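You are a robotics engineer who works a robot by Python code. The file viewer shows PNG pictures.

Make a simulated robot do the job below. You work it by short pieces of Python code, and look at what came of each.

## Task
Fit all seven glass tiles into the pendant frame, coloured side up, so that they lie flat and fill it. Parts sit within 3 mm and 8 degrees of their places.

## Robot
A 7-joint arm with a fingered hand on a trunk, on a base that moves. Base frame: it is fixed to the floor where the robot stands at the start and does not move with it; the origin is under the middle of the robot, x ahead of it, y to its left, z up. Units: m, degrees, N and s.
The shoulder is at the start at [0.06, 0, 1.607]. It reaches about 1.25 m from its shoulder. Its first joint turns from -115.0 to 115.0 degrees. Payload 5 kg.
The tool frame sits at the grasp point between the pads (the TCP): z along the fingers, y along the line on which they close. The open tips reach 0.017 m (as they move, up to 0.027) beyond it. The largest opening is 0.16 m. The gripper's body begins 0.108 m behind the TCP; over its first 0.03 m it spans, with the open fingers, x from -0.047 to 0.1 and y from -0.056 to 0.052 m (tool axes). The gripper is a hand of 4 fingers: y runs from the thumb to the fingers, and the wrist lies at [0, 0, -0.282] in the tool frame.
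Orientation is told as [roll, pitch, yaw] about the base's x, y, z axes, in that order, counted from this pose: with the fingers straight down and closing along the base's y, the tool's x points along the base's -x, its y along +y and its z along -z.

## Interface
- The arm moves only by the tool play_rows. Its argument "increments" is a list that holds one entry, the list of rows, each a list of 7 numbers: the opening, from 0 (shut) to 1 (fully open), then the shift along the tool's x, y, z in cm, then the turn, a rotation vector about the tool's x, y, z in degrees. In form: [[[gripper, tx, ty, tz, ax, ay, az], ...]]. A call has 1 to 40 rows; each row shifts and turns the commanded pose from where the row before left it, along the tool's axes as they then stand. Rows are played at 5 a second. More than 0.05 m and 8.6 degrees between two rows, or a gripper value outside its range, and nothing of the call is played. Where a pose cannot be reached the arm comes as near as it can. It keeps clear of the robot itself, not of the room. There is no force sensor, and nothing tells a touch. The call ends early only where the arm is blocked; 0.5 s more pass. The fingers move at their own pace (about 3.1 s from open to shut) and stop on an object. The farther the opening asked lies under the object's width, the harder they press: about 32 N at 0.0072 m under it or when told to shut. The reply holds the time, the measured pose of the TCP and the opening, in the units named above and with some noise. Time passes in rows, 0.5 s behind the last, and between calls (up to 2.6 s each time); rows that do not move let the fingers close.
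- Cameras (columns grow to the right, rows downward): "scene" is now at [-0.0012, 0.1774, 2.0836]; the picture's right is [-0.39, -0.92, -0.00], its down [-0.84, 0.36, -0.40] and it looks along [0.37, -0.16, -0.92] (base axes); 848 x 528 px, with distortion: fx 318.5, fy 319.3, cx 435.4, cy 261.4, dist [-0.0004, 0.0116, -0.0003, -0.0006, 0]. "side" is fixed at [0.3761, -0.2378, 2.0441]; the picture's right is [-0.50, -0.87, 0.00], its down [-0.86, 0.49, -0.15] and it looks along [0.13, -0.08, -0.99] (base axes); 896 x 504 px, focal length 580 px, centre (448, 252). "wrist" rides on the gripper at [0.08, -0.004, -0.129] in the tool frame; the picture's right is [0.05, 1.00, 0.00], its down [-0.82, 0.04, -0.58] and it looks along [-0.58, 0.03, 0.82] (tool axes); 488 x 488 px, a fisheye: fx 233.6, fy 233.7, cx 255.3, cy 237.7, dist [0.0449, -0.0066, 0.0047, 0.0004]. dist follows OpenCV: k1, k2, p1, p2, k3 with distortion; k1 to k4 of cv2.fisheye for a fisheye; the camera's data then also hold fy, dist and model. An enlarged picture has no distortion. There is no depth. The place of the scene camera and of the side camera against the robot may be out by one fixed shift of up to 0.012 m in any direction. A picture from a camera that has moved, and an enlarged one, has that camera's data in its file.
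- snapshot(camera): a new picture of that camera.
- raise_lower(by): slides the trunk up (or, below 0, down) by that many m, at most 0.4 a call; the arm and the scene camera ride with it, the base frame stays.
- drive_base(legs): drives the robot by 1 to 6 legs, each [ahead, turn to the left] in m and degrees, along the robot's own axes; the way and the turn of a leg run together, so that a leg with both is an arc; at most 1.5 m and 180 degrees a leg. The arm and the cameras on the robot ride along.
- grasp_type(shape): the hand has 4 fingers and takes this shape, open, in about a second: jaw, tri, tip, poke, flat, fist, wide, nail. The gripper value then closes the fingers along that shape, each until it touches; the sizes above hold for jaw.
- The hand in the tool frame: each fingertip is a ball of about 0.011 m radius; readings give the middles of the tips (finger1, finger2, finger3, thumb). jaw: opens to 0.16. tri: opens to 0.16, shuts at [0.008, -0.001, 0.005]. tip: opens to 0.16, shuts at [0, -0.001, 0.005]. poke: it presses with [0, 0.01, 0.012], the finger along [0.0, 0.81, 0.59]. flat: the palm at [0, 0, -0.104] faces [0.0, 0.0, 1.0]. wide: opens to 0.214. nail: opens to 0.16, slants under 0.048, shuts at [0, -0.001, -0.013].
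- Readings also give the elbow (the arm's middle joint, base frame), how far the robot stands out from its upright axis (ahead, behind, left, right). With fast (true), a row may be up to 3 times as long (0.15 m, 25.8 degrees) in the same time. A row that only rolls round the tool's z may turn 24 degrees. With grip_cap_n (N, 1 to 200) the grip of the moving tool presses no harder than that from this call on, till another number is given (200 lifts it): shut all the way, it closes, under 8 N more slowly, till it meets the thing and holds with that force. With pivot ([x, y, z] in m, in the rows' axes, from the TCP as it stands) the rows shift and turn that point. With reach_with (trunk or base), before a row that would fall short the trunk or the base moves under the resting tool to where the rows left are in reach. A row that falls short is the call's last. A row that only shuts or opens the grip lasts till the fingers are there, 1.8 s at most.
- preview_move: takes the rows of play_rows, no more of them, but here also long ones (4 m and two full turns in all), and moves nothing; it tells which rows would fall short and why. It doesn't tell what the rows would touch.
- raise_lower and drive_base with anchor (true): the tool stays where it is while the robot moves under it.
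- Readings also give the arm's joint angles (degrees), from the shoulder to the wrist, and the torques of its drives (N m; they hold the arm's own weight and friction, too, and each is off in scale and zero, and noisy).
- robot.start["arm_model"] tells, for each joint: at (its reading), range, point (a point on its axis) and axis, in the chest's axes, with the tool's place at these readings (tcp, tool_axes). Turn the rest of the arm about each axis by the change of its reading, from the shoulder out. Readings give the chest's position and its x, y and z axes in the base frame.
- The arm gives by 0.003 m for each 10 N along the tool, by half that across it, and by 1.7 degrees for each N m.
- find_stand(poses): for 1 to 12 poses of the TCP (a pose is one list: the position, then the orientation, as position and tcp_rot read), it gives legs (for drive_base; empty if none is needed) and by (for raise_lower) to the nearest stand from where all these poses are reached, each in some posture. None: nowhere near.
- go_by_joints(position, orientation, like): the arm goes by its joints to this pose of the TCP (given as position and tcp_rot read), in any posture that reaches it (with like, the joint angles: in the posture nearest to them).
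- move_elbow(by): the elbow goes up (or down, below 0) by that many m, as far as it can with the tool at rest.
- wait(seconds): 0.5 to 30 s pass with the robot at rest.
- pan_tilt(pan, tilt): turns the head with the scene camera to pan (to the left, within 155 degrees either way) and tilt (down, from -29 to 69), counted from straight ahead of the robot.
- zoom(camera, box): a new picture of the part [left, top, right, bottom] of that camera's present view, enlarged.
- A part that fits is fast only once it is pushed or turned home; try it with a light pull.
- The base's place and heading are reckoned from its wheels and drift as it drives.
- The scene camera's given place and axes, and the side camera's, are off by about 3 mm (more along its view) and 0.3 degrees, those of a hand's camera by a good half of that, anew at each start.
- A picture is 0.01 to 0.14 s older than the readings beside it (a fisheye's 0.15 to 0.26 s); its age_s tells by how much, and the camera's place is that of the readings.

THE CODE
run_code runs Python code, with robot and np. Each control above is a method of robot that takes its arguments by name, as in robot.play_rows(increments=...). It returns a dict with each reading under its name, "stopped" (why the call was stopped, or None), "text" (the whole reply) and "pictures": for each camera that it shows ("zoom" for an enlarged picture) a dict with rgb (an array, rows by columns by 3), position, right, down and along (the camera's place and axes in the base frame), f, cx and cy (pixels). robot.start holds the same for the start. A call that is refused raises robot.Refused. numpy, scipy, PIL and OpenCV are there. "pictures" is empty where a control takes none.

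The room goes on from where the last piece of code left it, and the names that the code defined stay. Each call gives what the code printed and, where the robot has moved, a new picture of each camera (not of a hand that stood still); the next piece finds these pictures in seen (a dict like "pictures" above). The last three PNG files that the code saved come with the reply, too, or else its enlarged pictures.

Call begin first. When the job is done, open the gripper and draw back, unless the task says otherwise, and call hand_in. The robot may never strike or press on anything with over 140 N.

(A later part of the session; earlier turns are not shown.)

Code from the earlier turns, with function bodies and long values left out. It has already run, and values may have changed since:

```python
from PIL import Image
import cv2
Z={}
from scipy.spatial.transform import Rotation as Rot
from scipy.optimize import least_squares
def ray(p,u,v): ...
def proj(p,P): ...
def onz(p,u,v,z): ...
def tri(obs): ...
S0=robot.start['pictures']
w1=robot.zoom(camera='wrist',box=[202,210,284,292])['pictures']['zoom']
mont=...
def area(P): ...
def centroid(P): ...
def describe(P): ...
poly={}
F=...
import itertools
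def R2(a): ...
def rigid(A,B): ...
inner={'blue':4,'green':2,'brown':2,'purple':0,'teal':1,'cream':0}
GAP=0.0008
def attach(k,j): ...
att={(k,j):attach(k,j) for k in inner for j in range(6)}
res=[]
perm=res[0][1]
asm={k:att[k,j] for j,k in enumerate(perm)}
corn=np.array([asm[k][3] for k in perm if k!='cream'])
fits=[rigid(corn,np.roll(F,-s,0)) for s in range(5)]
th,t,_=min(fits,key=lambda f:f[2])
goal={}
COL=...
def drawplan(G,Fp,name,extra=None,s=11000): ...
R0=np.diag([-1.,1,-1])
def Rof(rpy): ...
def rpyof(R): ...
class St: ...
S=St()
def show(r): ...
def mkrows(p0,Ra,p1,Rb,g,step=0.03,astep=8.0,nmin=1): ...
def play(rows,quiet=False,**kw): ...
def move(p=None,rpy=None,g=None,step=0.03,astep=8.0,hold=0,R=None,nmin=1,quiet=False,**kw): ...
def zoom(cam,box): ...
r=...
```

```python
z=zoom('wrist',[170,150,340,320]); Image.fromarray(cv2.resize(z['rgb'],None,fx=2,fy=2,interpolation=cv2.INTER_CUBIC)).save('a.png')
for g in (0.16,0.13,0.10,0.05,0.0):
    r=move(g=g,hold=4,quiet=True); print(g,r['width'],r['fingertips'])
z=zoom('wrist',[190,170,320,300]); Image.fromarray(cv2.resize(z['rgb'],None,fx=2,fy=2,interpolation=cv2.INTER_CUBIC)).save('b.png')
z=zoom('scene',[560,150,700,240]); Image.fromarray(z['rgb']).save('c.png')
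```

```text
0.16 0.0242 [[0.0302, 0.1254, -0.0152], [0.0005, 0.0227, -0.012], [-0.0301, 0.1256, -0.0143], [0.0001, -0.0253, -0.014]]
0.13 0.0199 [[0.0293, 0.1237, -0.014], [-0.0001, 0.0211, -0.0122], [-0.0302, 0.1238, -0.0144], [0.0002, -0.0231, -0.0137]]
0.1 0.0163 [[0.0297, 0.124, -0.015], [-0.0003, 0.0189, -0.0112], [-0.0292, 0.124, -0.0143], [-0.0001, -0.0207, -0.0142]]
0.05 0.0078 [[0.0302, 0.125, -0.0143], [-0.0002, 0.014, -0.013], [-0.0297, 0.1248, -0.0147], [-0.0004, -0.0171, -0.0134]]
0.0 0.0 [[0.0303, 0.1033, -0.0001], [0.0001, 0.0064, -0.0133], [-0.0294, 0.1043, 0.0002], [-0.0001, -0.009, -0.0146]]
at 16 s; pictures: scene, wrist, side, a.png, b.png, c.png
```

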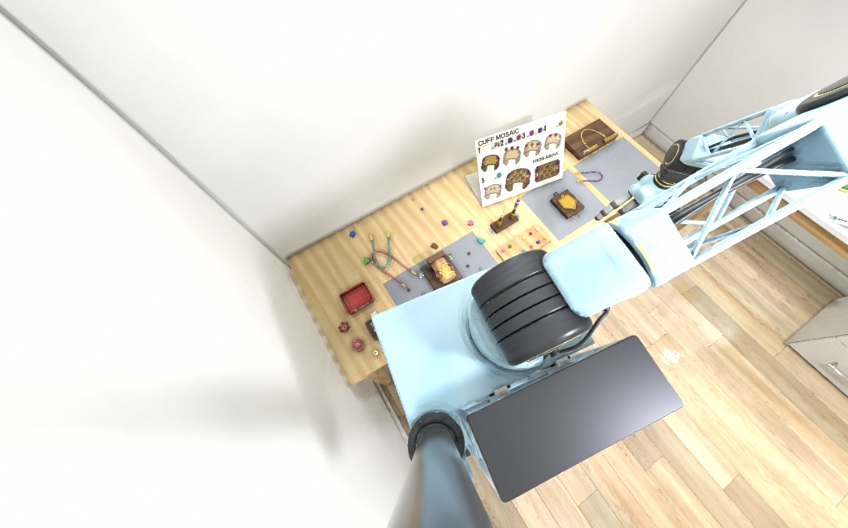

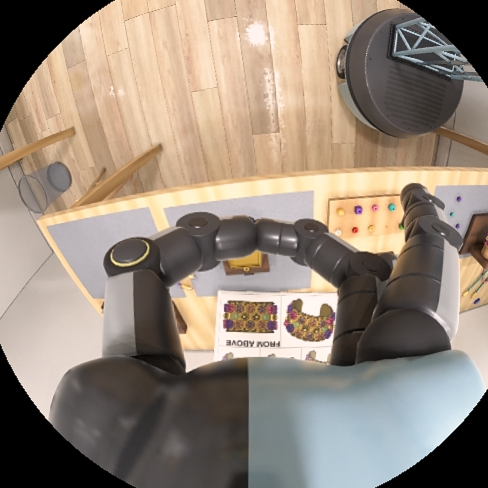

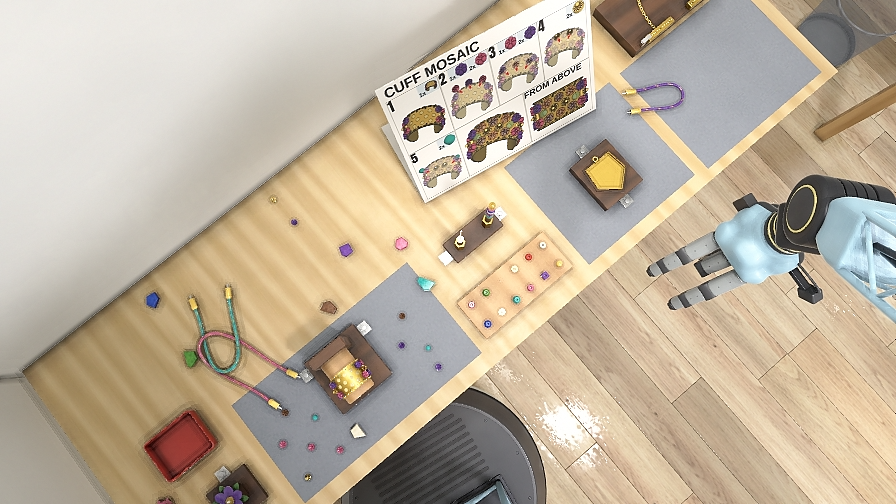

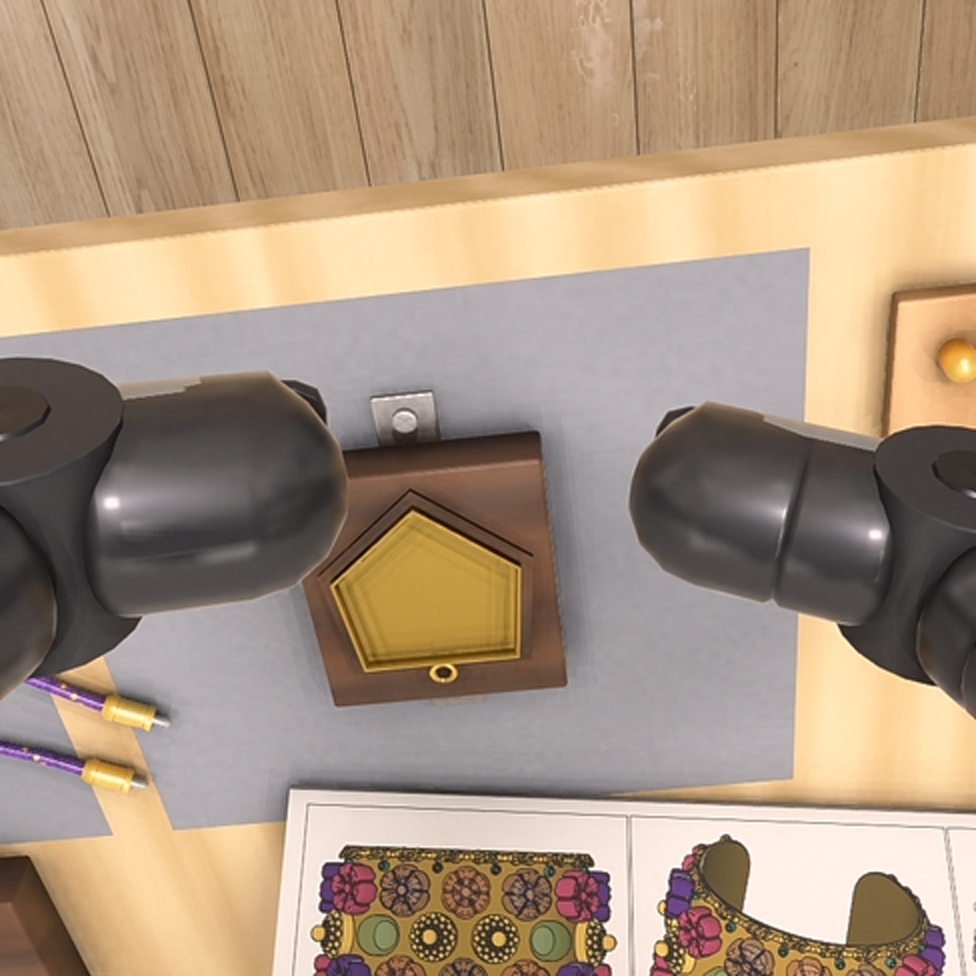

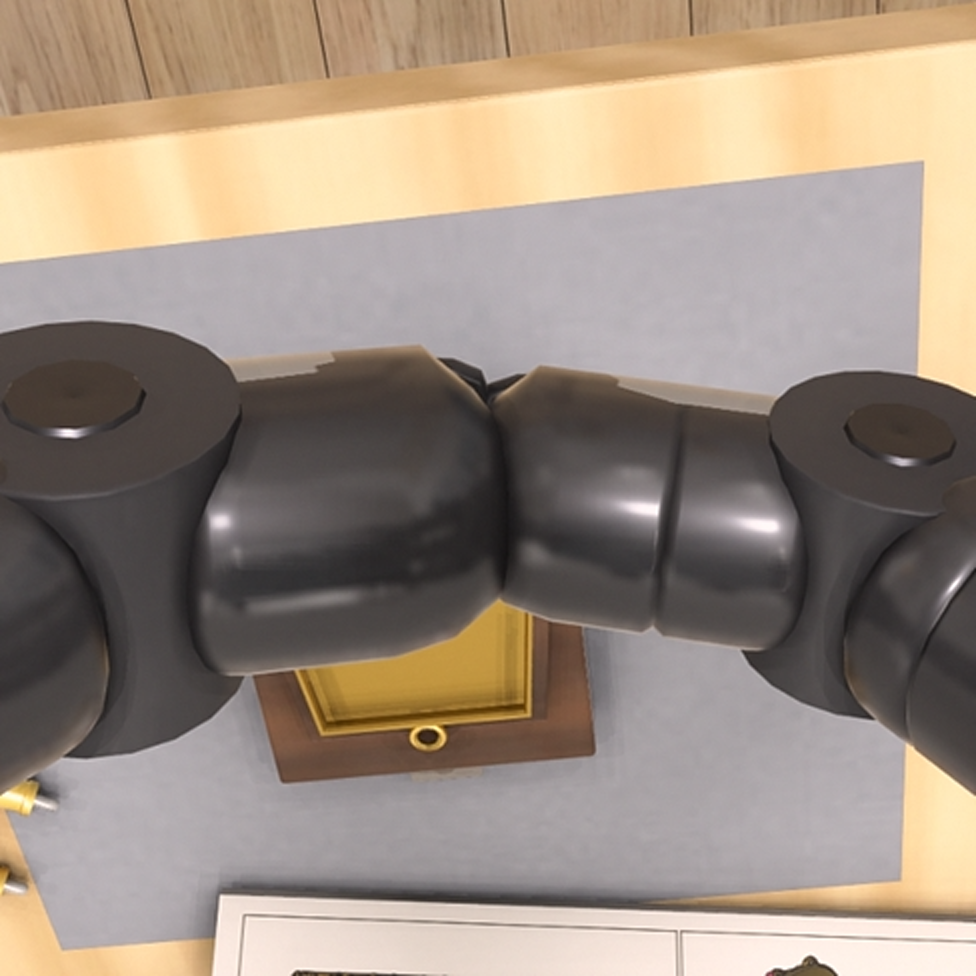

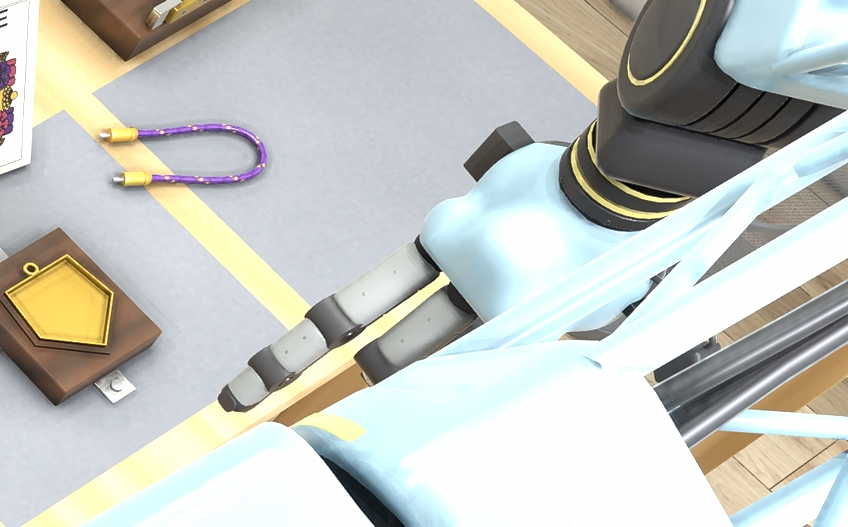

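```python
def preview(p,R,p0=None,Ra=None):
    rows=mkrows(S.p if p0 is None else p0,S.R if Ra is None else Ra,np.array(p,float),R,S.g,0.05,10)
    return robot.preview_move(increments=[rows])
Pp=np.array([0.50,-0.45,1.42])
xa=Pp-S0['side']['position'];xa/=np.linalg.norm(xa)
za=np.array([1,0.3,0.]);za-=xa*(za@xa);za/=np.linalg.norm(za)
Rp=np.stack([xa,np.cross(za,xa),za],1);print(rpyof(Rp))
print(preview(Pp,Rp)['text'])
for (u,v) in [(376,90),(585,-5),(426,202),(596,108)]: print(onz(S0['side'],u,v,0.85),onz(S0['side'],u,v,1.05))
print(tri([(S0['side'],376,90),(S0['scene'],475.5,140)]))
```

```text
[-102.6681  -68.5092  120.2799]
would fall short: row 5, 6, 7, 8, 9, 10, 11 (row 5: joint 1, 7 at its end (1 is at the shoulder); short by 0.035 m and 9.0 degrees; another posture of the arm reaches the last pose; with reach_with the robot looks for a place from which the rows are in reach)
fingertips at the last pose, as now bent (base frame): [[0.478, -0.366, 1.354], [0.486, -0.447, 1.416], [0.467, -0.347, 1.41], [0.489, -0.462, 1.421]]
[ 0.9235 -0.3731  0.85  ] [ 0.8318 -0.3504  1.05  ]
[ 0.8862 -0.8867  0.85  ] [ 0.8007 -0.778   1.05  ]
[ 0.6516 -0.3434  0.85  ] [ 0.6055 -0.3257  1.05  ]
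[ 0.6487 -0.7659  0.85  ] [ 0.603  -0.6774  1.05  ]
(array([ 0.7975, -0.3395,  1.1303]), [np.float64(0.002991606219419314), np.float64(0.002991606219418857)])
at 16 s; pictures: scene, wrist, side
```

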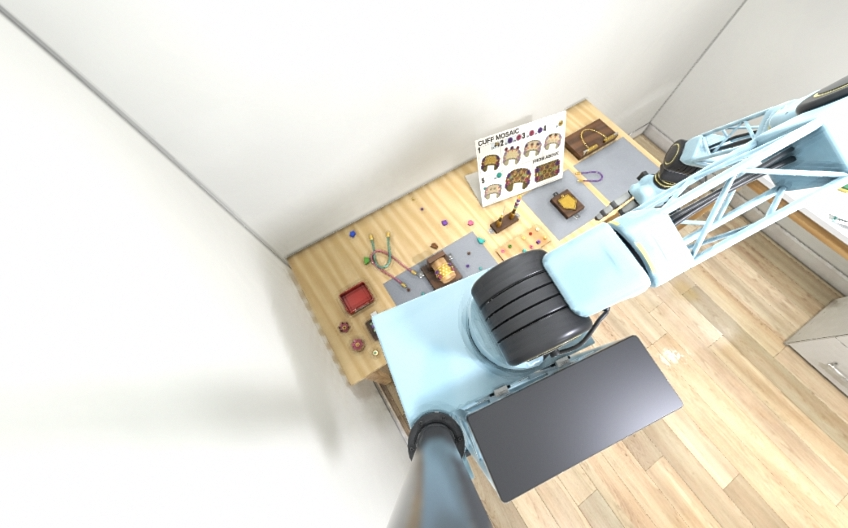

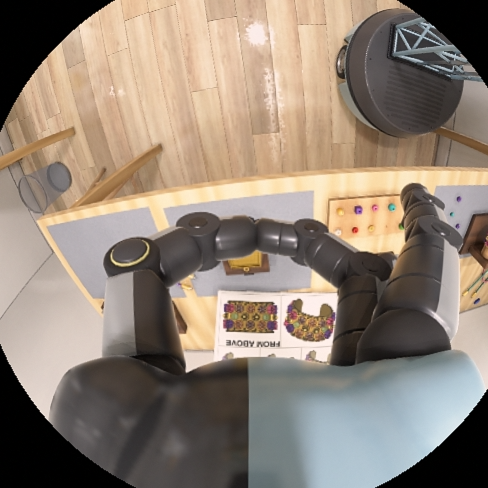

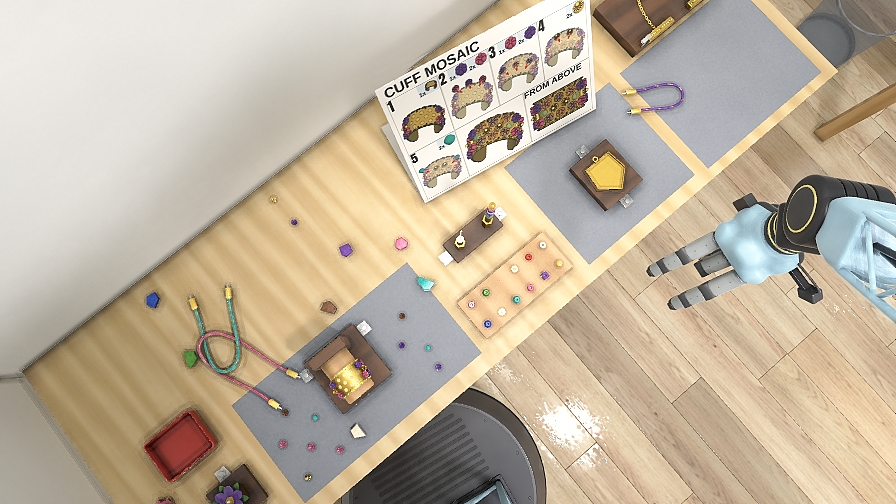

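```python
Pp=np.array([0.55,-0.33,1.42])
xa=S0['side']['position']-Pp;xa/=np.linalg.norm(xa)
za=np.array([0.4,1,0.]);za-=xa*(za@xa);za/=np.linalg.norm(za)
Rp=np.stack([xa,np.cross(za,xa),za],1);print(rpyof(Rp))
pm=np.array([0.40,-0.62,1.25]);Rm=Rof([0,0,-90])
rows=mkrows(S.p,S.R,pm,Rm,0.16,0.04,8)+mkrows(pm,Rm,Pp,Rp,0.16,0.04,8)
pv=robot.preview_move(increments=[rows]);print(len(rows),pv)
```

```text
[ 84.1512  72.4957 -27.9321]
24 {'stopped': None, 'text': 'every row is in reach\nfingertips at the last pose, as now bent (base frame): [[0.635, -0.362, 1.479], [0.552, -0.344, 1.422], [0.651, -0.37, 1.422], [0.537, -0.34, 1.417]]', 'every row is in reach': '', 'fingertips at the last pose, as now bent (base frame)': [[0.635, -0.362, 1.479], [0.552, -0.344, 1.422], [0.651, -0.37, 1.422], [0.537, -0.34, 1.417]], 'pictures': {}}
at 16 s; pictures: scene, wrist, side
```

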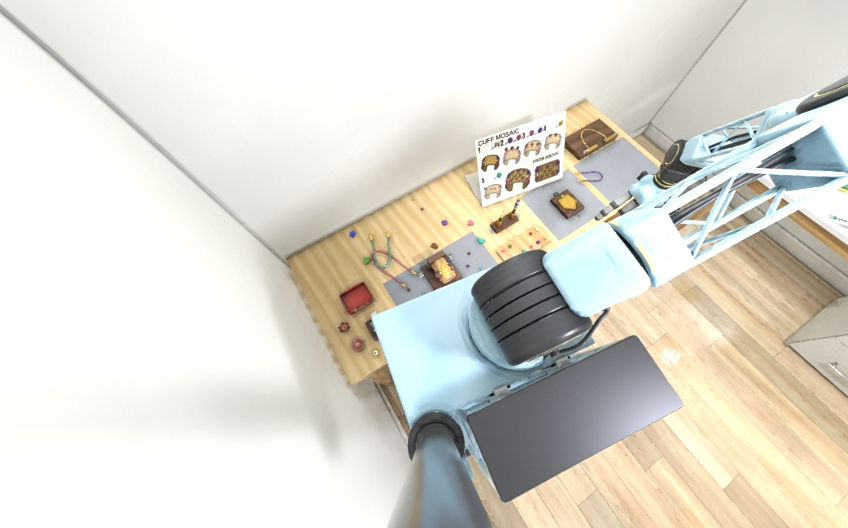

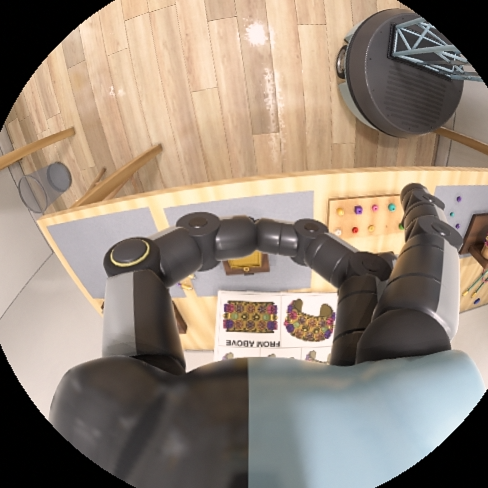

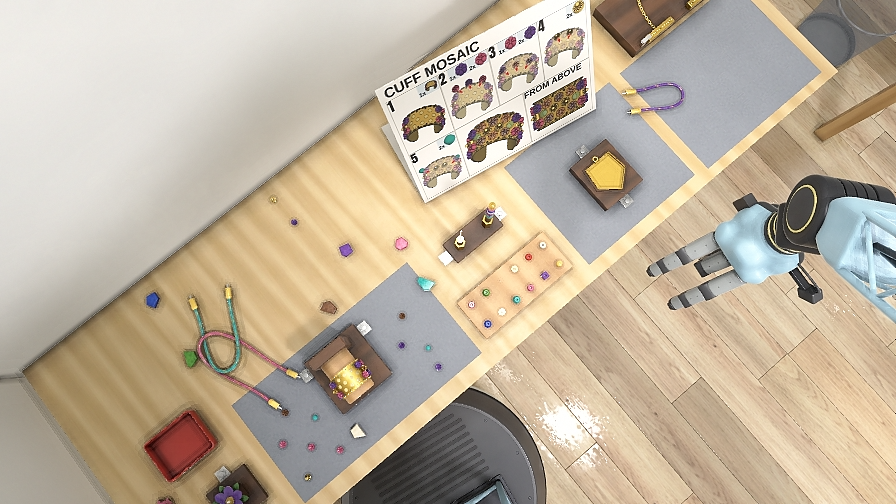

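```python
r=play(rows+[[0.16,0,0,0,0,0,0]]*3); print(r['text'])
def profile(name):
    r=robot.wait(seconds=0.5)
    p=np.array(r['position']);R=Rof(r['tcp_rot'])
    u,v=proj(S0['side'],p+R@np.array([0,0,-0.01]))[0]
    z=zoom('side',[u-74,v-42,u+74,v+42])
    # rectify to tool y-z plane, 0.1mm/px
    ys=(np.arange(1100)-550)*1e-4; zs=(np.arange(700)-450)*1e-4
    Y,Zz=np.meshgrid(ys,zs);P=p+Y.reshape(-1,1)*R[:,1]+Zz.reshape(-1,1)*R[:,2]
    uv=proj(z,P).astype(np.float32).reshape(700,1100,2)
    im=cv2.remap(z['rgb'],uv[...,0],uv[...,1],cv2.INTER_CUBIC)
    for t in (r['fingertips'][1],r['fingertips'][3]):
        cv2.circle(im,(int(550+t[1]*1e4),int(450+t[2]*1e4)),110,(255,0,0),1,cv2.LINE_AA)
    cv2.drawMarker(im,(550,450),(255,0,0))
    Image.fromarray(im).save(name); print(r['width'],r['fingertips']); return z,im
pn=profile('a.png')
robot.grasp_type(shape='tip');S.g=1
move(g=0.16,hold=5)
pt=profile('b.png')
```

```text
t 21.3 pos [0.5483, -0.3293, 1.4202] rot [83.4, 72.7, -28.6] w 0.0256 stop None | cmd [ 0.55 -0.33  1.42] [ 84.2  72.5 -27.9]
time_s: 21.3
position: [0.5483, -0.3293, 1.4202]
tcp_rot: [83.4, 72.7, -28.6]
width: 0.0256
shape: nail
fingertips: [[0.0295, 0.1251, -0.0148], [0.0001, 0.0228, -0.0116], [-0.0297, 0.126, -0.0151], [0.0002, -0.0263, -0.0129]]
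joint angles: [85.5, 69.6, 41.4, 92.9, 31.8, 82.4, -63.5]
joint torques: [1.75, -40.44, 17.13, -5.63, 0.65, 1.7, -0.39]
elbow: [0.1286, -0.4725, 1.7466]
joints allow a turn about the tool's z of: [260.0, -150.0]
trunk travel left (down, up): [-0.962, 0.028]
robot x, y, heading: [-0.001, 0.0003, -0.2]
stands out: [0.678, 0.31, 0.35, 0.648]
chest position: [-0.0001, -0.0005, 1.6049]
chest axes: [[1.0, 0.0, -0.0002], [0.0, 1.0, 0.0003], [0.0002, -0.0003, 1.0]]
head pan, tilt: [-23.2, 66.2]
0.0256 [[0.0295, 0.1251, -0.0148], [0.0001, 0.0228, -0.0116], [-0.0297, 0.126, -0.0151], [0.0002, -0.0263, -0.0129]]
t 26.7 pos [0.5481, -0.3293, 1.4203] rot [83.4, 72.7, -28.6] w 0.0264 stop None | cmd [ 0.55 -0.33  1.42] [ 84.2  72.5 -27.9]
0.0264 [[0.0295, 0.1251, -0.0148], [0.0001, 0.0229, 0.0063], [-0.0297, 0.126, -0.0151], [0.0004, -0.0251, 0.0043]]
at 27 s; pictures: scene, wrist, side, a.png, b.png
```

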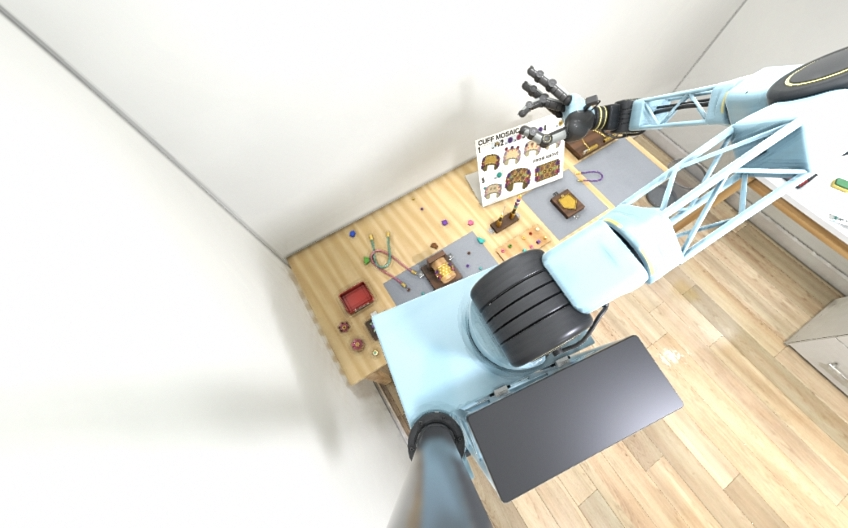

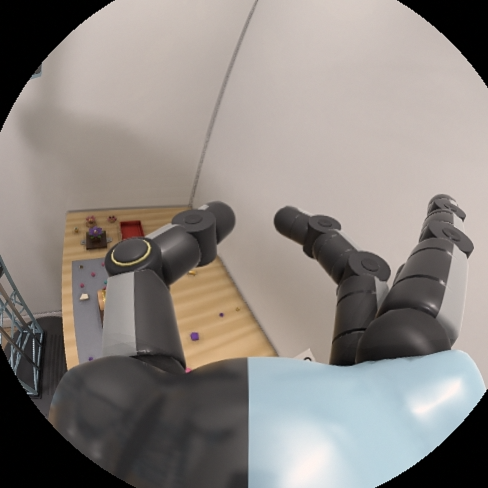

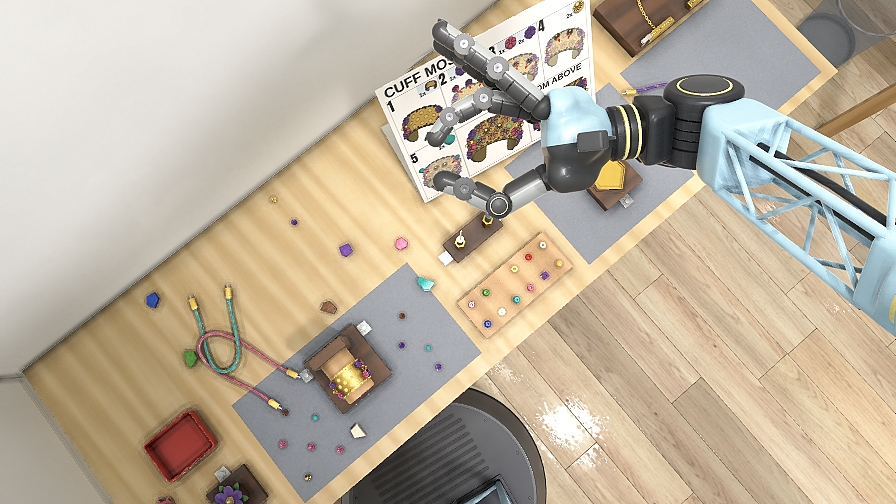

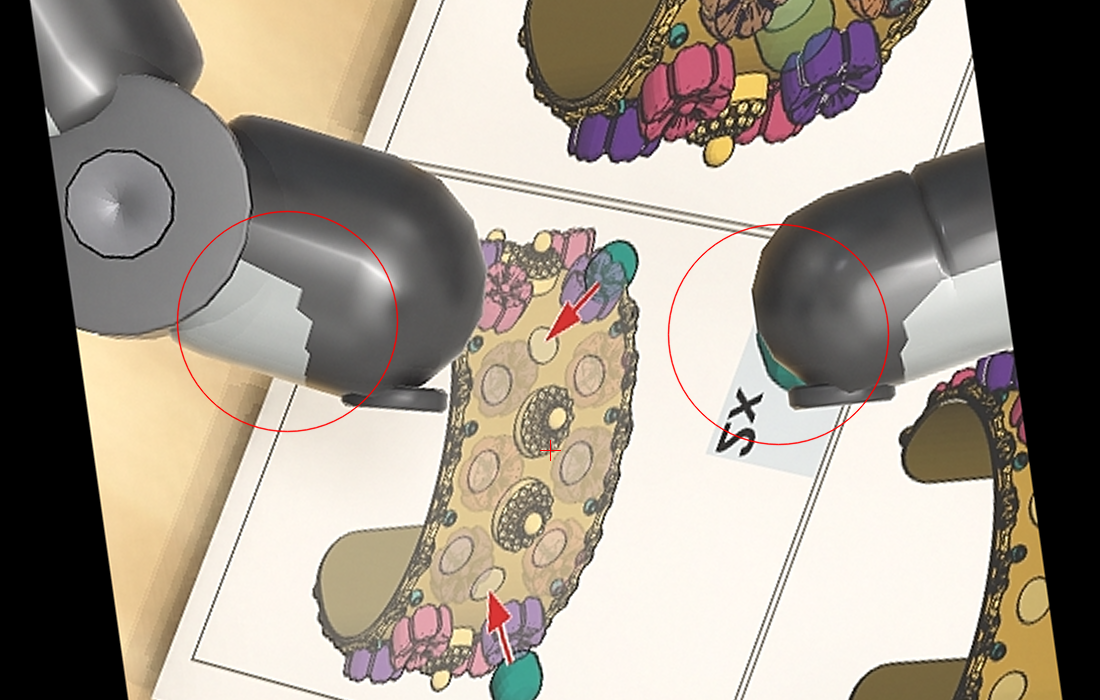

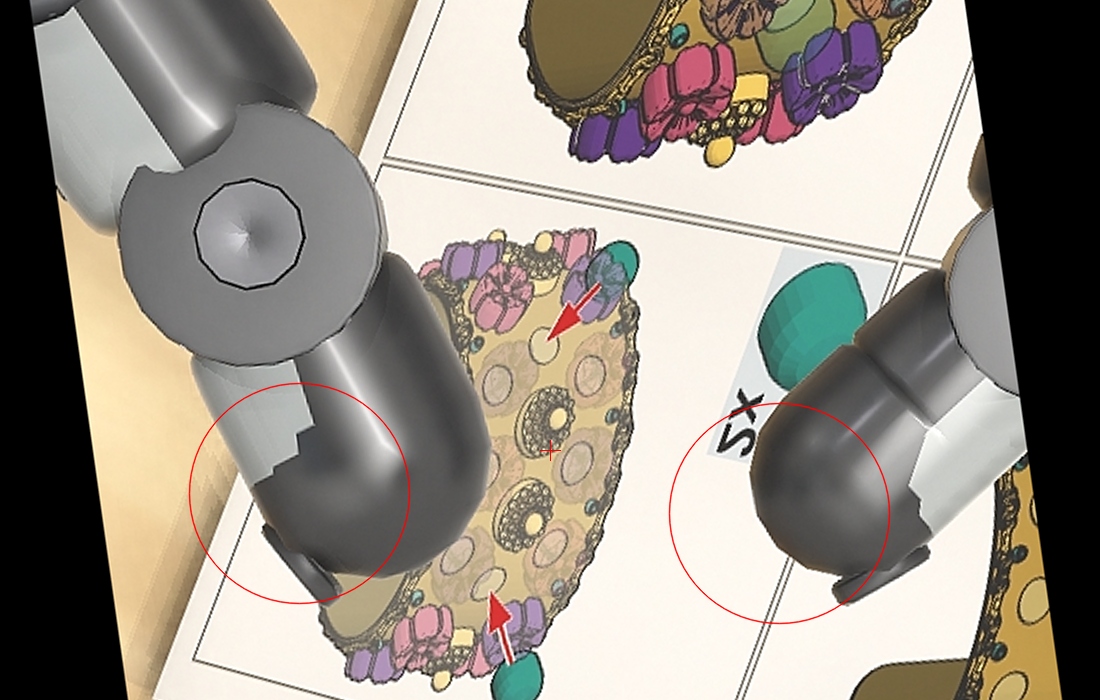

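```python
move(pm,R=Rm,g=0.6,step=0.04)
V={}  # stored views
def wview(P,half=42,key=None,n=1):
    r=robot.wait(seconds=0.5)
    s=robot.snapshot(camera='wrist')['pictures']['wrist']
    u,v=proj(s,P)[0]
    rr=robot.zoom(camera='wrist',box=[float(u-half),float(v-half),float(u+half),float(v+half)]);z=rr['pictures']['zoom']
    z=dict(z);z['tp']=np.array(r['position']);z['rpy']=r['tcp_rot'];z['cp']=S.p.copy();z['cR']=S.R.copy();z['q']=r['joint angles'];z['tips']=r['fingertips'];z['w']=r['width']
    if key: V.setdefault(key,[]).append(z)
    return z
def tile_imgs(ims,name,cols=3,scale=1):
    ims=[cv2.resize(i,None,fx=scale,fy=scale,interpolation=cv2.INTER_CUBIC) if scale!=1 else i for i in ims]
    h=max(i.shape[0] for i in ims);w=max(i.shape[1] for i in ims)
    rws=(len(ims)+cols-1)//cols;o=np.zeros((h*rws,w*cols,3),np.uint8)
    for n,i in enumerate(ims): o[n//cols*h:n//cols*h+i.shape[0],n%cols*w:n%cols*w+i.shape[1]]=i
    Image.fromarray(o).save(name)
FC=np.array([0.51,-0.696,0.885])
move([0.46,-0.70,1.10],[0,0,-30],step=0.04)
move([0.47,-0.696,0.96],[0,0,0],hold=2)
z=wview(FC,55,'frame');tile_imgs([z['rgb']],'a.png',1,2);print(S.last['text'])
```

```text
t 30.8 pos [0.3994, -0.6185, 1.2495] rot [-0.2, 0.1, -90.1] w 0.0935 stop None | cmd [ 0.4  -0.62  1.25] [ -0.  -0. -90.]
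t 33.3 pos [0.4606, -0.7004, 1.1004] rot [-0.1, -0.1, -29.9] w 0.0935 stop None | cmd [ 0.46 -0.7   1.1 ] [  0.   0. -30.]
t 35.2 pos [0.4697, -0.6963, 0.9586] rot [-0.1, 0.2, 0.0] w 0.0935 stop None | cmd [ 0.47  -0.696  0.96 ] [-0.  0. -0.]
time_s: 35.2
position: [0.4697, -0.6963, 0.9586]
tcp_rot: [-0.1, 0.2, 0.0]
width: 0.0935
shape: tip
fingertips: [[0.0295, 0.1251, -0.0148], [-0.0002, 0.0585, 0.0068], [-0.0297, 0.126, -0.0151], [0.0, -0.0599, 0.0036]]
joint angles: [70.8, 89.4, 23.3, 56.7, -38.0, 40.5, -129.9]
joint torques: [1.42, -49.39, 11.05, -8.9, -0.55, 0.14, -0.11]
elbow: [0.2386, -0.4675, 1.5724]
joints allow a turn about the tool's z of: [350.0, -50.0]
trunk travel left (down, up): [-0.962, 0.028]
robot x, y, heading: [-0.001, 0.0003, -0.2]
stands out: [0.541, 0.31, 0.35, 0.792]
chest position: [-0.0004, -0.0005, 1.6049]
chest axes: [[1.0, 0.0, 0.0], [0.0, 1.0, 0.0003], [0.0, -0.0003, 1.0]]
head pan, tilt: [-23.2, 66.2]
at 36 s; pictures: scene, wrist, side, a.png
```

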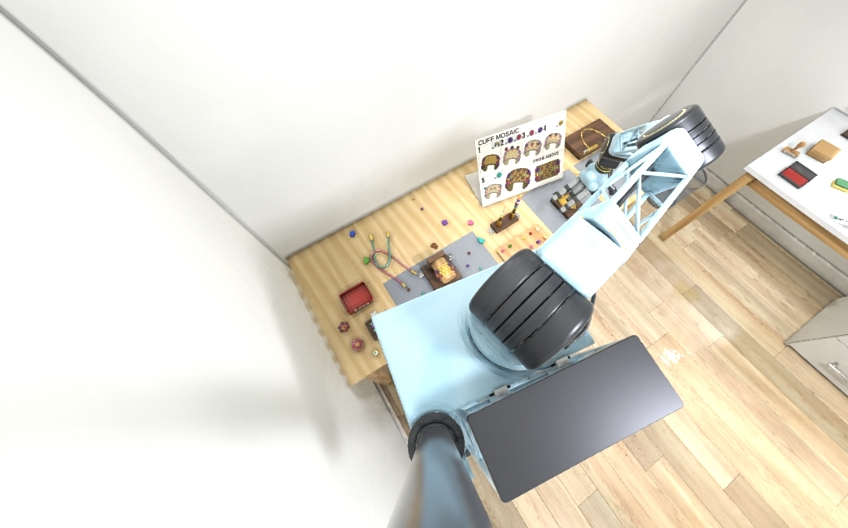

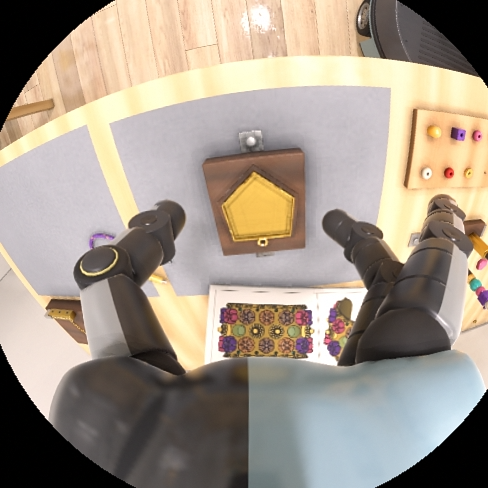

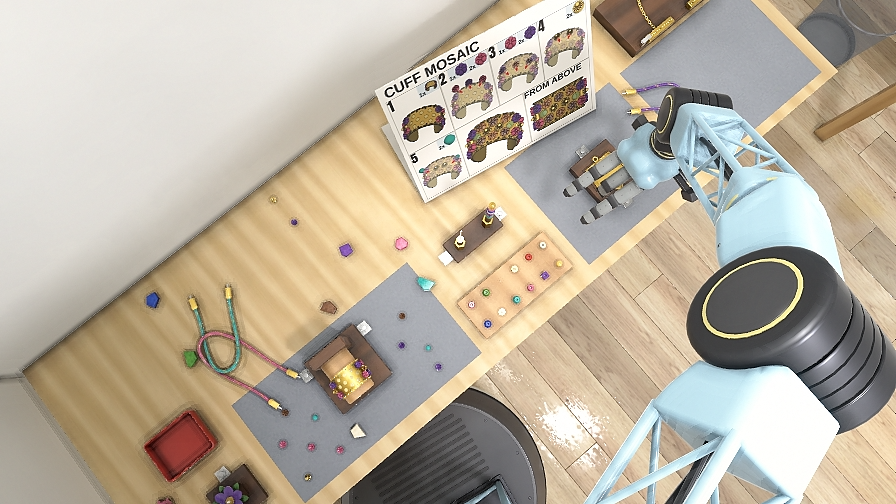

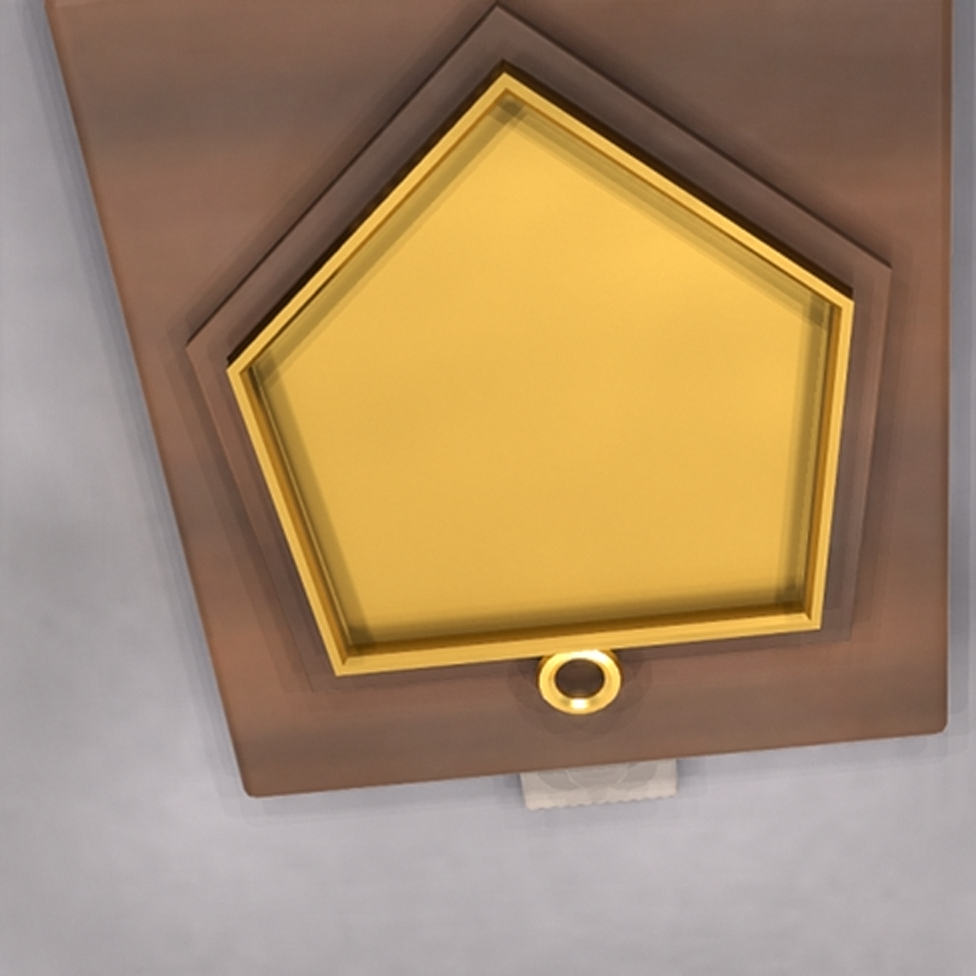

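```python
z=V['frame'][0]
print(tri([(z,504/2,71/2),(w1,235,168)]),tri([(z,821/2,628/2),(w1,352,331)]))
FC=np.array([0.512,-0.701,0.885])
for p,yaw in [([0.50,-0.70,0.94],0),([0.49,-0.69,0.95],-45),([0.48,-0.70,0.96],-90),([0.49,-0.70,0.95],-135),([0.50,-0.70,0.94],-180)]:
    move(p,[0,0,yaw],hold=2); wview(FC,68,'frame')
tile_imgs([v['rgb'] for v in V['frame']],'a.png',3)
print(S.last['text'])
```

```text
(array([ 0.4608, -0.6968,  0.8784]), [np.float64(3.5557846584051104e-05), np.float64(3.5557846584028254e-05)]) (array([ 0.5288, -0.6532,  0.8819]), [np.float64(0.0002155730422825933), np.float64(0.00021557304228278038)])
t 36.6 pos [0.5005, -0.7, 0.9386] rot [0.0, 0.3, 0.0] w 0.0935 stop None | cmd [ 0.5  -0.7   0.94] [ 0.  0. -0.]
t 38.9 pos [0.491, -0.6891, 0.9491] rot [-0.3, -0.2, -45.0] w 0.0935 stop None | cmd [ 0.49 -0.69  0.95] [  0.  -0. -45.]
t 41.3 pos [0.4804, -0.7003, 0.9609] rot [0.0, -0.1, -90.0] w 0.0935 stop None | cmd [ 0.48 -0.7   0.96] [  0.   0. -90.]
t 43.6 pos [0.4904, -0.6986, 0.9496] rot [-0.1, 0.1, -134.7] w 0.0935 stop None | cmd [ 0.49 -0.7   0.95] [   0.    0. -135.]
t 45.7 pos [0.502, -0.7006, 0.9394] rot [-0.1, 0.0, -179.8] w 0.0935 stop None | cmd [ 0.5  -0.7   0.94] [   0.    0. -180.]
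time_s: 45.7
position: [0.502, -0.7006, 0.9394]
tcp_rot: [-0.1, 0.0, -179.8]
width: 0.0935
shape: tip
fingertips: [[0.0295, 0.1251, -0.0148], [-0.0002, 0.0585, 0.0068], [-0.0297, 0.126, -0.0151], [0.0, -0.0599, 0.0036]]
joint angles: [54.9, 92.6, -6.8, 47.2, 10.5, 40.9, 27.3]
joint torques: [1.05, -51.41, 3.58, -10.19, -0.84, -0.13, -0.12]
elbow: [0.3401, -0.41, 1.5428]
joints allow a turn about the tool's z of: [160.0, -230.0]
trunk travel left (down, up): [-0.962, 0.028]
robot x, y, heading: [-0.001, 0.0003, -0.2]
stands out: [0.608, 0.31, 0.35, 0.84]
chest position: [-0.0, -0.0006, 1.6076]
chest axes: [[1.0, 0.0, 0.0], [0.0, 1.0, 0.0003], [0.0, -0.0003, 1.0]]
head pan, tilt: [-23.2, 66.2]
at 46 s; pictures: scene, wrist, side, a.png
```

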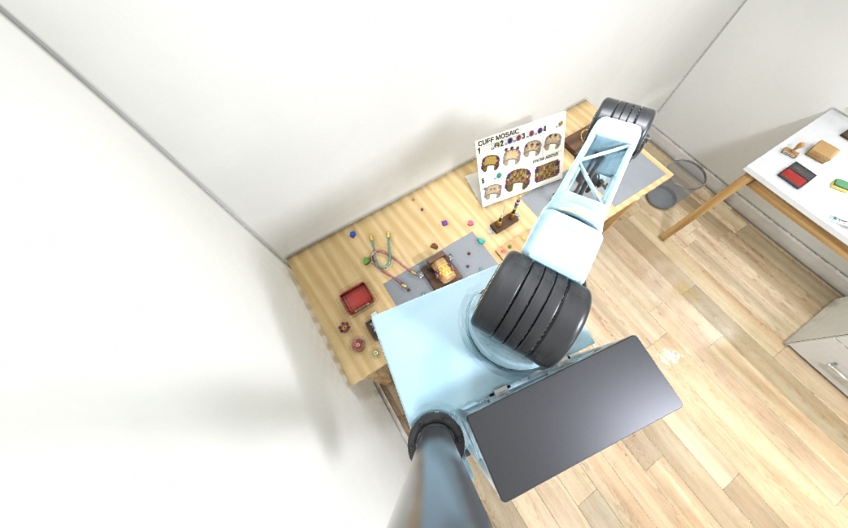

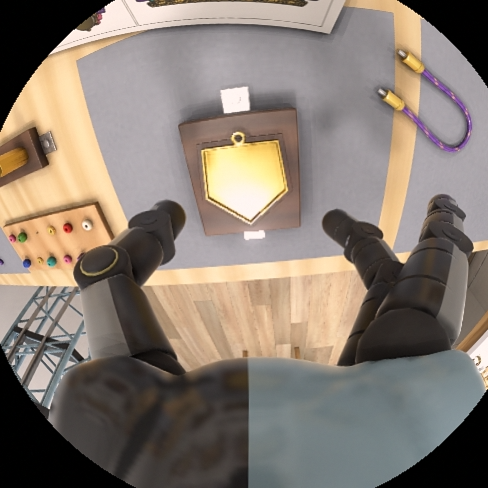

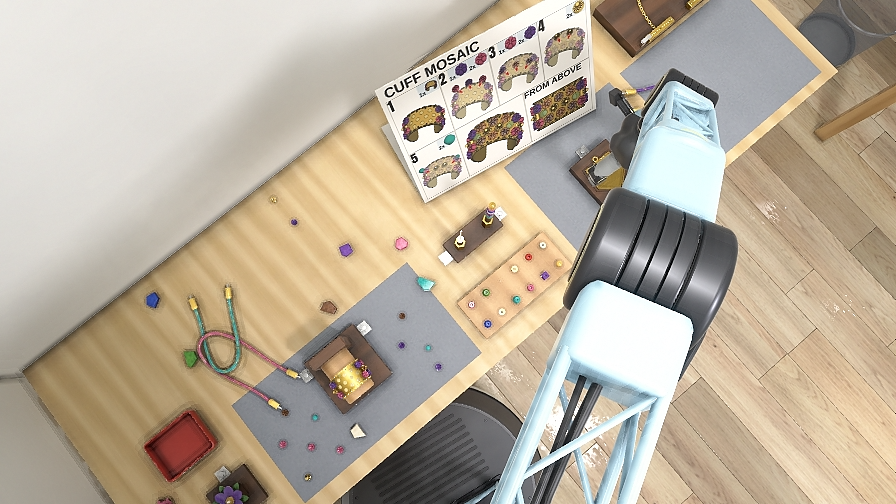

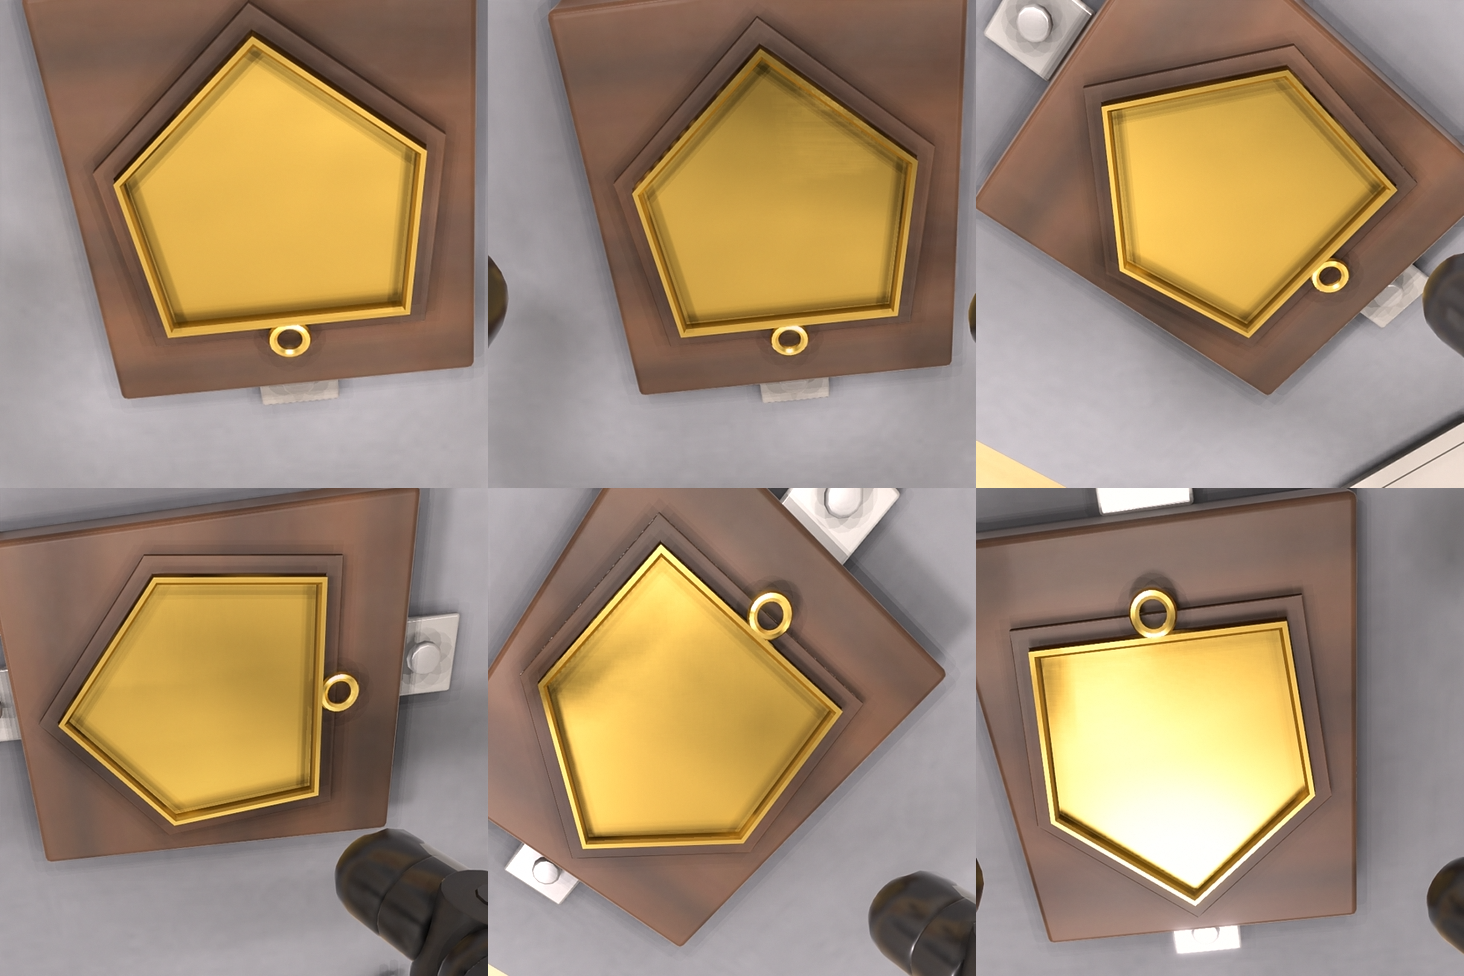

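```python
from scipy.ndimage import map_coordinates, gaussian_filter1d
man=[[(426,150),(252,36),(114,186),(168,337),(411,314)],[(917,160),(760,48),(633,196),(681,337),(898,316)],[(1287,70),(1102,107),(1120,273),(1249,337),(1397,189)],
[(153,577),(59,725),(175,825),(320,796),(327,577)],[(539,686),(583,849),(748,847),(841,711),(660,544)],[(1052,824),(1195,906),(1315,796),(1287,621),(1029,652)]]
man=[np.array(m,float)%488 for m in man]
def goldness(rgb):
    a=rgb.astype(float); return a[...,1]*1.0+a[...,0]*0.3-a[...,2]*0.8
def edge_pts(feat,a,b,w=4,n=20,lo=0.12,hi=0.88,sign=-1,inside=None,sig=0.7):
    # strongest step across segment a-b; normal points away from 'inside'
    e=(b-a)/np.linalg.norm(b-a);nn=np.array([e[1],-e[0]])
    if inside is not None and nn@(a-inside)<0: nn=-nn
    s=np.arange(-w,w+.01,0.25);out=[]
    for t in np.linspace(lo,hi,n):
        c=a+(b-a)*t
        pr=np.mean([map_coordinates(feat,[(c[1]+k*e[1])+s*nn[1],(c[0]+k*e[0])+s*nn[0]],order=1,mode='nearest') for k in(-2,-1,0,1,2)],0)
        g=np.gradient(gaussian_filter1d(pr,sig*4,mode='nearest'))*4
        g=np.abs(g) if sign==0 else g*sign
        i=np.argmax(g)
        if 0<i<len(s)-1:
            d=0.5*(g[i-1]-g[i+1])/(g[i-1]-2*g[i]+g[i+1]-1e-12)
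            out.append(np.r_[c+(s[i]+d*.25)*nn,g[i]])
    return np.array(out).reshape(-1,3)
def fitline(P):
    P=P[:,:2]
    for it in range(4):
        c=P.mean(0);u,s,vt=np.linalg.svd(P-c);n=vt[1];d=(P-c)@n
        keep=np.abs(d)<max(2.2*d.std(),0.25)
        P=P[keep]
    return np.r_[n,-n@c],d.std()
def corners_from(feat,C,**kw):
    n=len(C);L=[fitline(edge_pts(feat,C[i],C[(i+1)%n],inside=C.mean(0),**kw)) for i in range(n)]
    out=[]
    for i in range(n):
        x=np.cross(L[i-1][0],L[i][0]);out.append(x[:2]/x[2])
    return np.array(out),[round(l[1],2) for l in L]
for z,m in zip(V['frame'],man):
    z['C'],sd=corners_from(goldness(z['rgb']),m,w=3);print(sd,(z['C']-m).round(1).ravel())
def camcorr(z,x):
    A=np.stack([z['right'],z['down'],z['along']],1);u,s,vt=np.linalg.svd(A);A=u@vt
    o=dict(z);o['position']=z['position']+A@x[:3];B=A@Rot.from_rotvec(x[3:6]).as_matrix()
    o['right'],o['down'],o['along']=B.T;return o
def resf(x):
    P=np.c_[x[6:16].reshape(5,2),np.full(5,x[16])]
    return np.r_[np.concatenate([(proj(camcorr(z,x),P)-z['C']).ravel() for z in V['frame']]),x[:3]/0.002,x[3:6]/0.004]
x0=np.r_[np.zeros(6),F.ravel(),0.882]
sol=least_squares(resf,x0,x_scale=1e-3);print(sol.x[:3]*1000,np.degrees(sol.x[3:6]),sol.x[6:]);print(sol.fun[:60].reshape(6,10).round(1))
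```

```text
[np.float64(0.02), np.float64(0.04), np.float64(0.01), np.float64(0.03), np.float64(0.02)] [ 0.6  0.5 -0.4 -0.5 -1.3 -1.5 -0.4  0.5 -1.4 -0. ]
[np.float64(0.02), np.float64(0.05), np.float64(0.01), np.float64(0.03), np.float64(0.02)] [ 0.6  0.4 -0.3  0.1 -1.4 -2.6 -0.6  0.2 -0.6 -0.7]
[np.float64(0.03), np.float64(0.03), np.float64(0.02), np.float64(0.08), np.float64(0.07)] [ 0.6 -0.6 -1.  -0.7 -0.9 -2.7 -0.8  0.5  0.3  0.6]
[np.float64(0.02), np.float64(0.02), np.float64(0.02), np.float64(0.05), np.float64(0.03)] [ 0.1 -0.1 -1.3  0.6 -1.1  0.2 -2.  -1.1  0.3 -0.6]
[np.float64(0.03), np.float64(0.13), np.float64(0.41), np.float64(0.02), np.float64(0.07)] [-1.9 -1.6 -1.  -0.9 -2.4 -3.1  0.7 -0.6  0.2 -0.5]
[np.float64(0.02), np.float64(0.07), np.float64(0.02), np.float64(0.06), np.float64(0.04)] [-1.7 -1.   0.1 -0.1 -0.3 -0.6 -0.7 -0.6 -1.3 -0.5]
[ 0.5179 -0.0143 -1.9211] [-0.4077 -0.2214  0.0893] [ 0.4868 -0.6556  0.4617 -0.6972  0.4992 -0.7283  0.5432 -0.7153  0.5327 -0.6531  0.8801]
[[-0.3  2.3 -0.6  1.7 -1.2  1.7 -0.3  1.1 -0.4  2. ]
 [ 0.5  0.8  0.1  0.2 -0.5  0.3  0.5  0.   0.4  0.8]
 [-0.  -2.9 -0.8 -3.  -0.1 -2.1  0.6 -2.4  0.8 -2.3]
 [-0.3  0.   0.  -0.7  0.2 -0.9 -0.2 -1.2 -0.2 -0.1]
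 [-0.2  2.1  0.4  1.5 -2.1  0.1  0.7  1.8 -0.5  2. ]
 [ 1.  -1.3  0.6 -1.3  1.1 -0.7  0.8 -0.6  0.6 -1. ]]
at 46 s; pictures: none, as the robot has not moved
```

```python
nv=len(V['frame'])
def resf2(x):
    P=np.c_[x[6:16].reshape(5,2),np.full(5,x[16])];d=x[17:].reshape(nv,6)
    return np.r_[np.concatenate([(proj(camcorr(z,x[:6]+d[i]),P)-z['C']).ravel()/0.3 for i,z in enumerate(V['frame'])]),x[:3]/0.002,x[3:6]/0.004,(d/np.array([3e-4]*3+[1.5e-3]*3)).ravel()]
sol2=least_squares(resf2,np.r_[sol.x,np.zeros(nv*6)],x_scale=1e-3);x=sol2.x
print(x[:3]*1000,np.degrees(x[3:6]),x[6:17]);print((sol2.fun[:60]*.3).reshape(6,10).round(1))
cov=np.linalg.inv(sol2.jac.T@sol2.jac);print(np.sqrt(np.diag(cov))[:17]*1000)
CAL=x[:6].copy();FO=x[6:16].reshape(5,2).copy();ZR=x[16];print(describe(FO))
fv=[camcorr(z,CAL+x[17:].reshape(nv,6)[i]) for i,z in enumerate(V['frame'])]
strips=[]
for z in fv:
    for i in range(5):
        a,b=FO[i],FO[(i+1)%5];e=(b-a)/np.linalg.norm(b-a);n=np.array([-e[1],e[0]]);m=(a+b)/2
        tn=((z['position'][:2]-m)@n)/(z['position'][2]-ZR)
        ds=np.arange(-2,8,0.01)*1e-3
        pr=0
        for t in np.linspace(-.003,.003,9):
            uv=proj(z,np.c_[m+t*e+ds[:,None]*n,np.full(len(ds),ZR)]).astype(np.float32)
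            pr=pr+cv2.remap(z['rgb'],uv[None,:,0],uv[None,:,1],cv2.INTER_CUBIC).astype(float)/9
        strips.append((tn,pr))
strips.sort(key=lambda s:s[0])
im=np.vstack([np.repeat(s[1],30,0) for s in strips]).astype(np.uint8).copy()
for j,s in enumerate(strips): cv2.putText(im,'%.2f'%s[0],(5,j*30+22),0,0.6,(255,255,255),1)
for k in range(10): cv2.line(im,(k*100,0),(k*100,8),(0,0,255),1)
Image.fromarray(im).save('a.png')
```

```text
[-0.1935  0.2434  0.0393] [0.0788 0.0066 0.0811] [ 0.487  -0.6552  0.462  -0.697   0.4996 -0.7283  0.5436 -0.7152  0.533  -0.6528  0.8771]
[[ 0.1  0.1  0.1 -0.1 -0.4  0.2  0.2 -0.2  0.   0.1]
 [ 0.   0.1  0.1  0.  -0.4 -0.1  0.3 -0.2  0.1  0.2]
 [-0.1 -0.2  0.  -0.3 -0.   0.4  0.1  0.1 -0.   0. ]
 [ 0.   0.   0.2 -0.2  0.3  0.1 -0.2 -0.2 -0.2  0.2]
 [ 0.1  0.2  0.6  0.5 -1.6 -1.   1.   0.3 -0.1 -0. ]
 [-0.  -0.1 -0.1 -0.1  0.3 -0.1 -0.1  0.2 -0.  -0.1]]
[0.4645 1.3732 1.7195 1.6068 2.5305 3.2934 0.25   0.4793 0.3312 0.2188 0.2483 0.3689 0.5957 0.3374 0.5216 0.5306 2.8691]
(array([0.0487, 0.0489, 0.0459, 0.0633, 0.046 ]), array([123.9877,  98.8304, 123.6999,  96.8939,  96.5881]))
at 46 s; pictures: a.png
```

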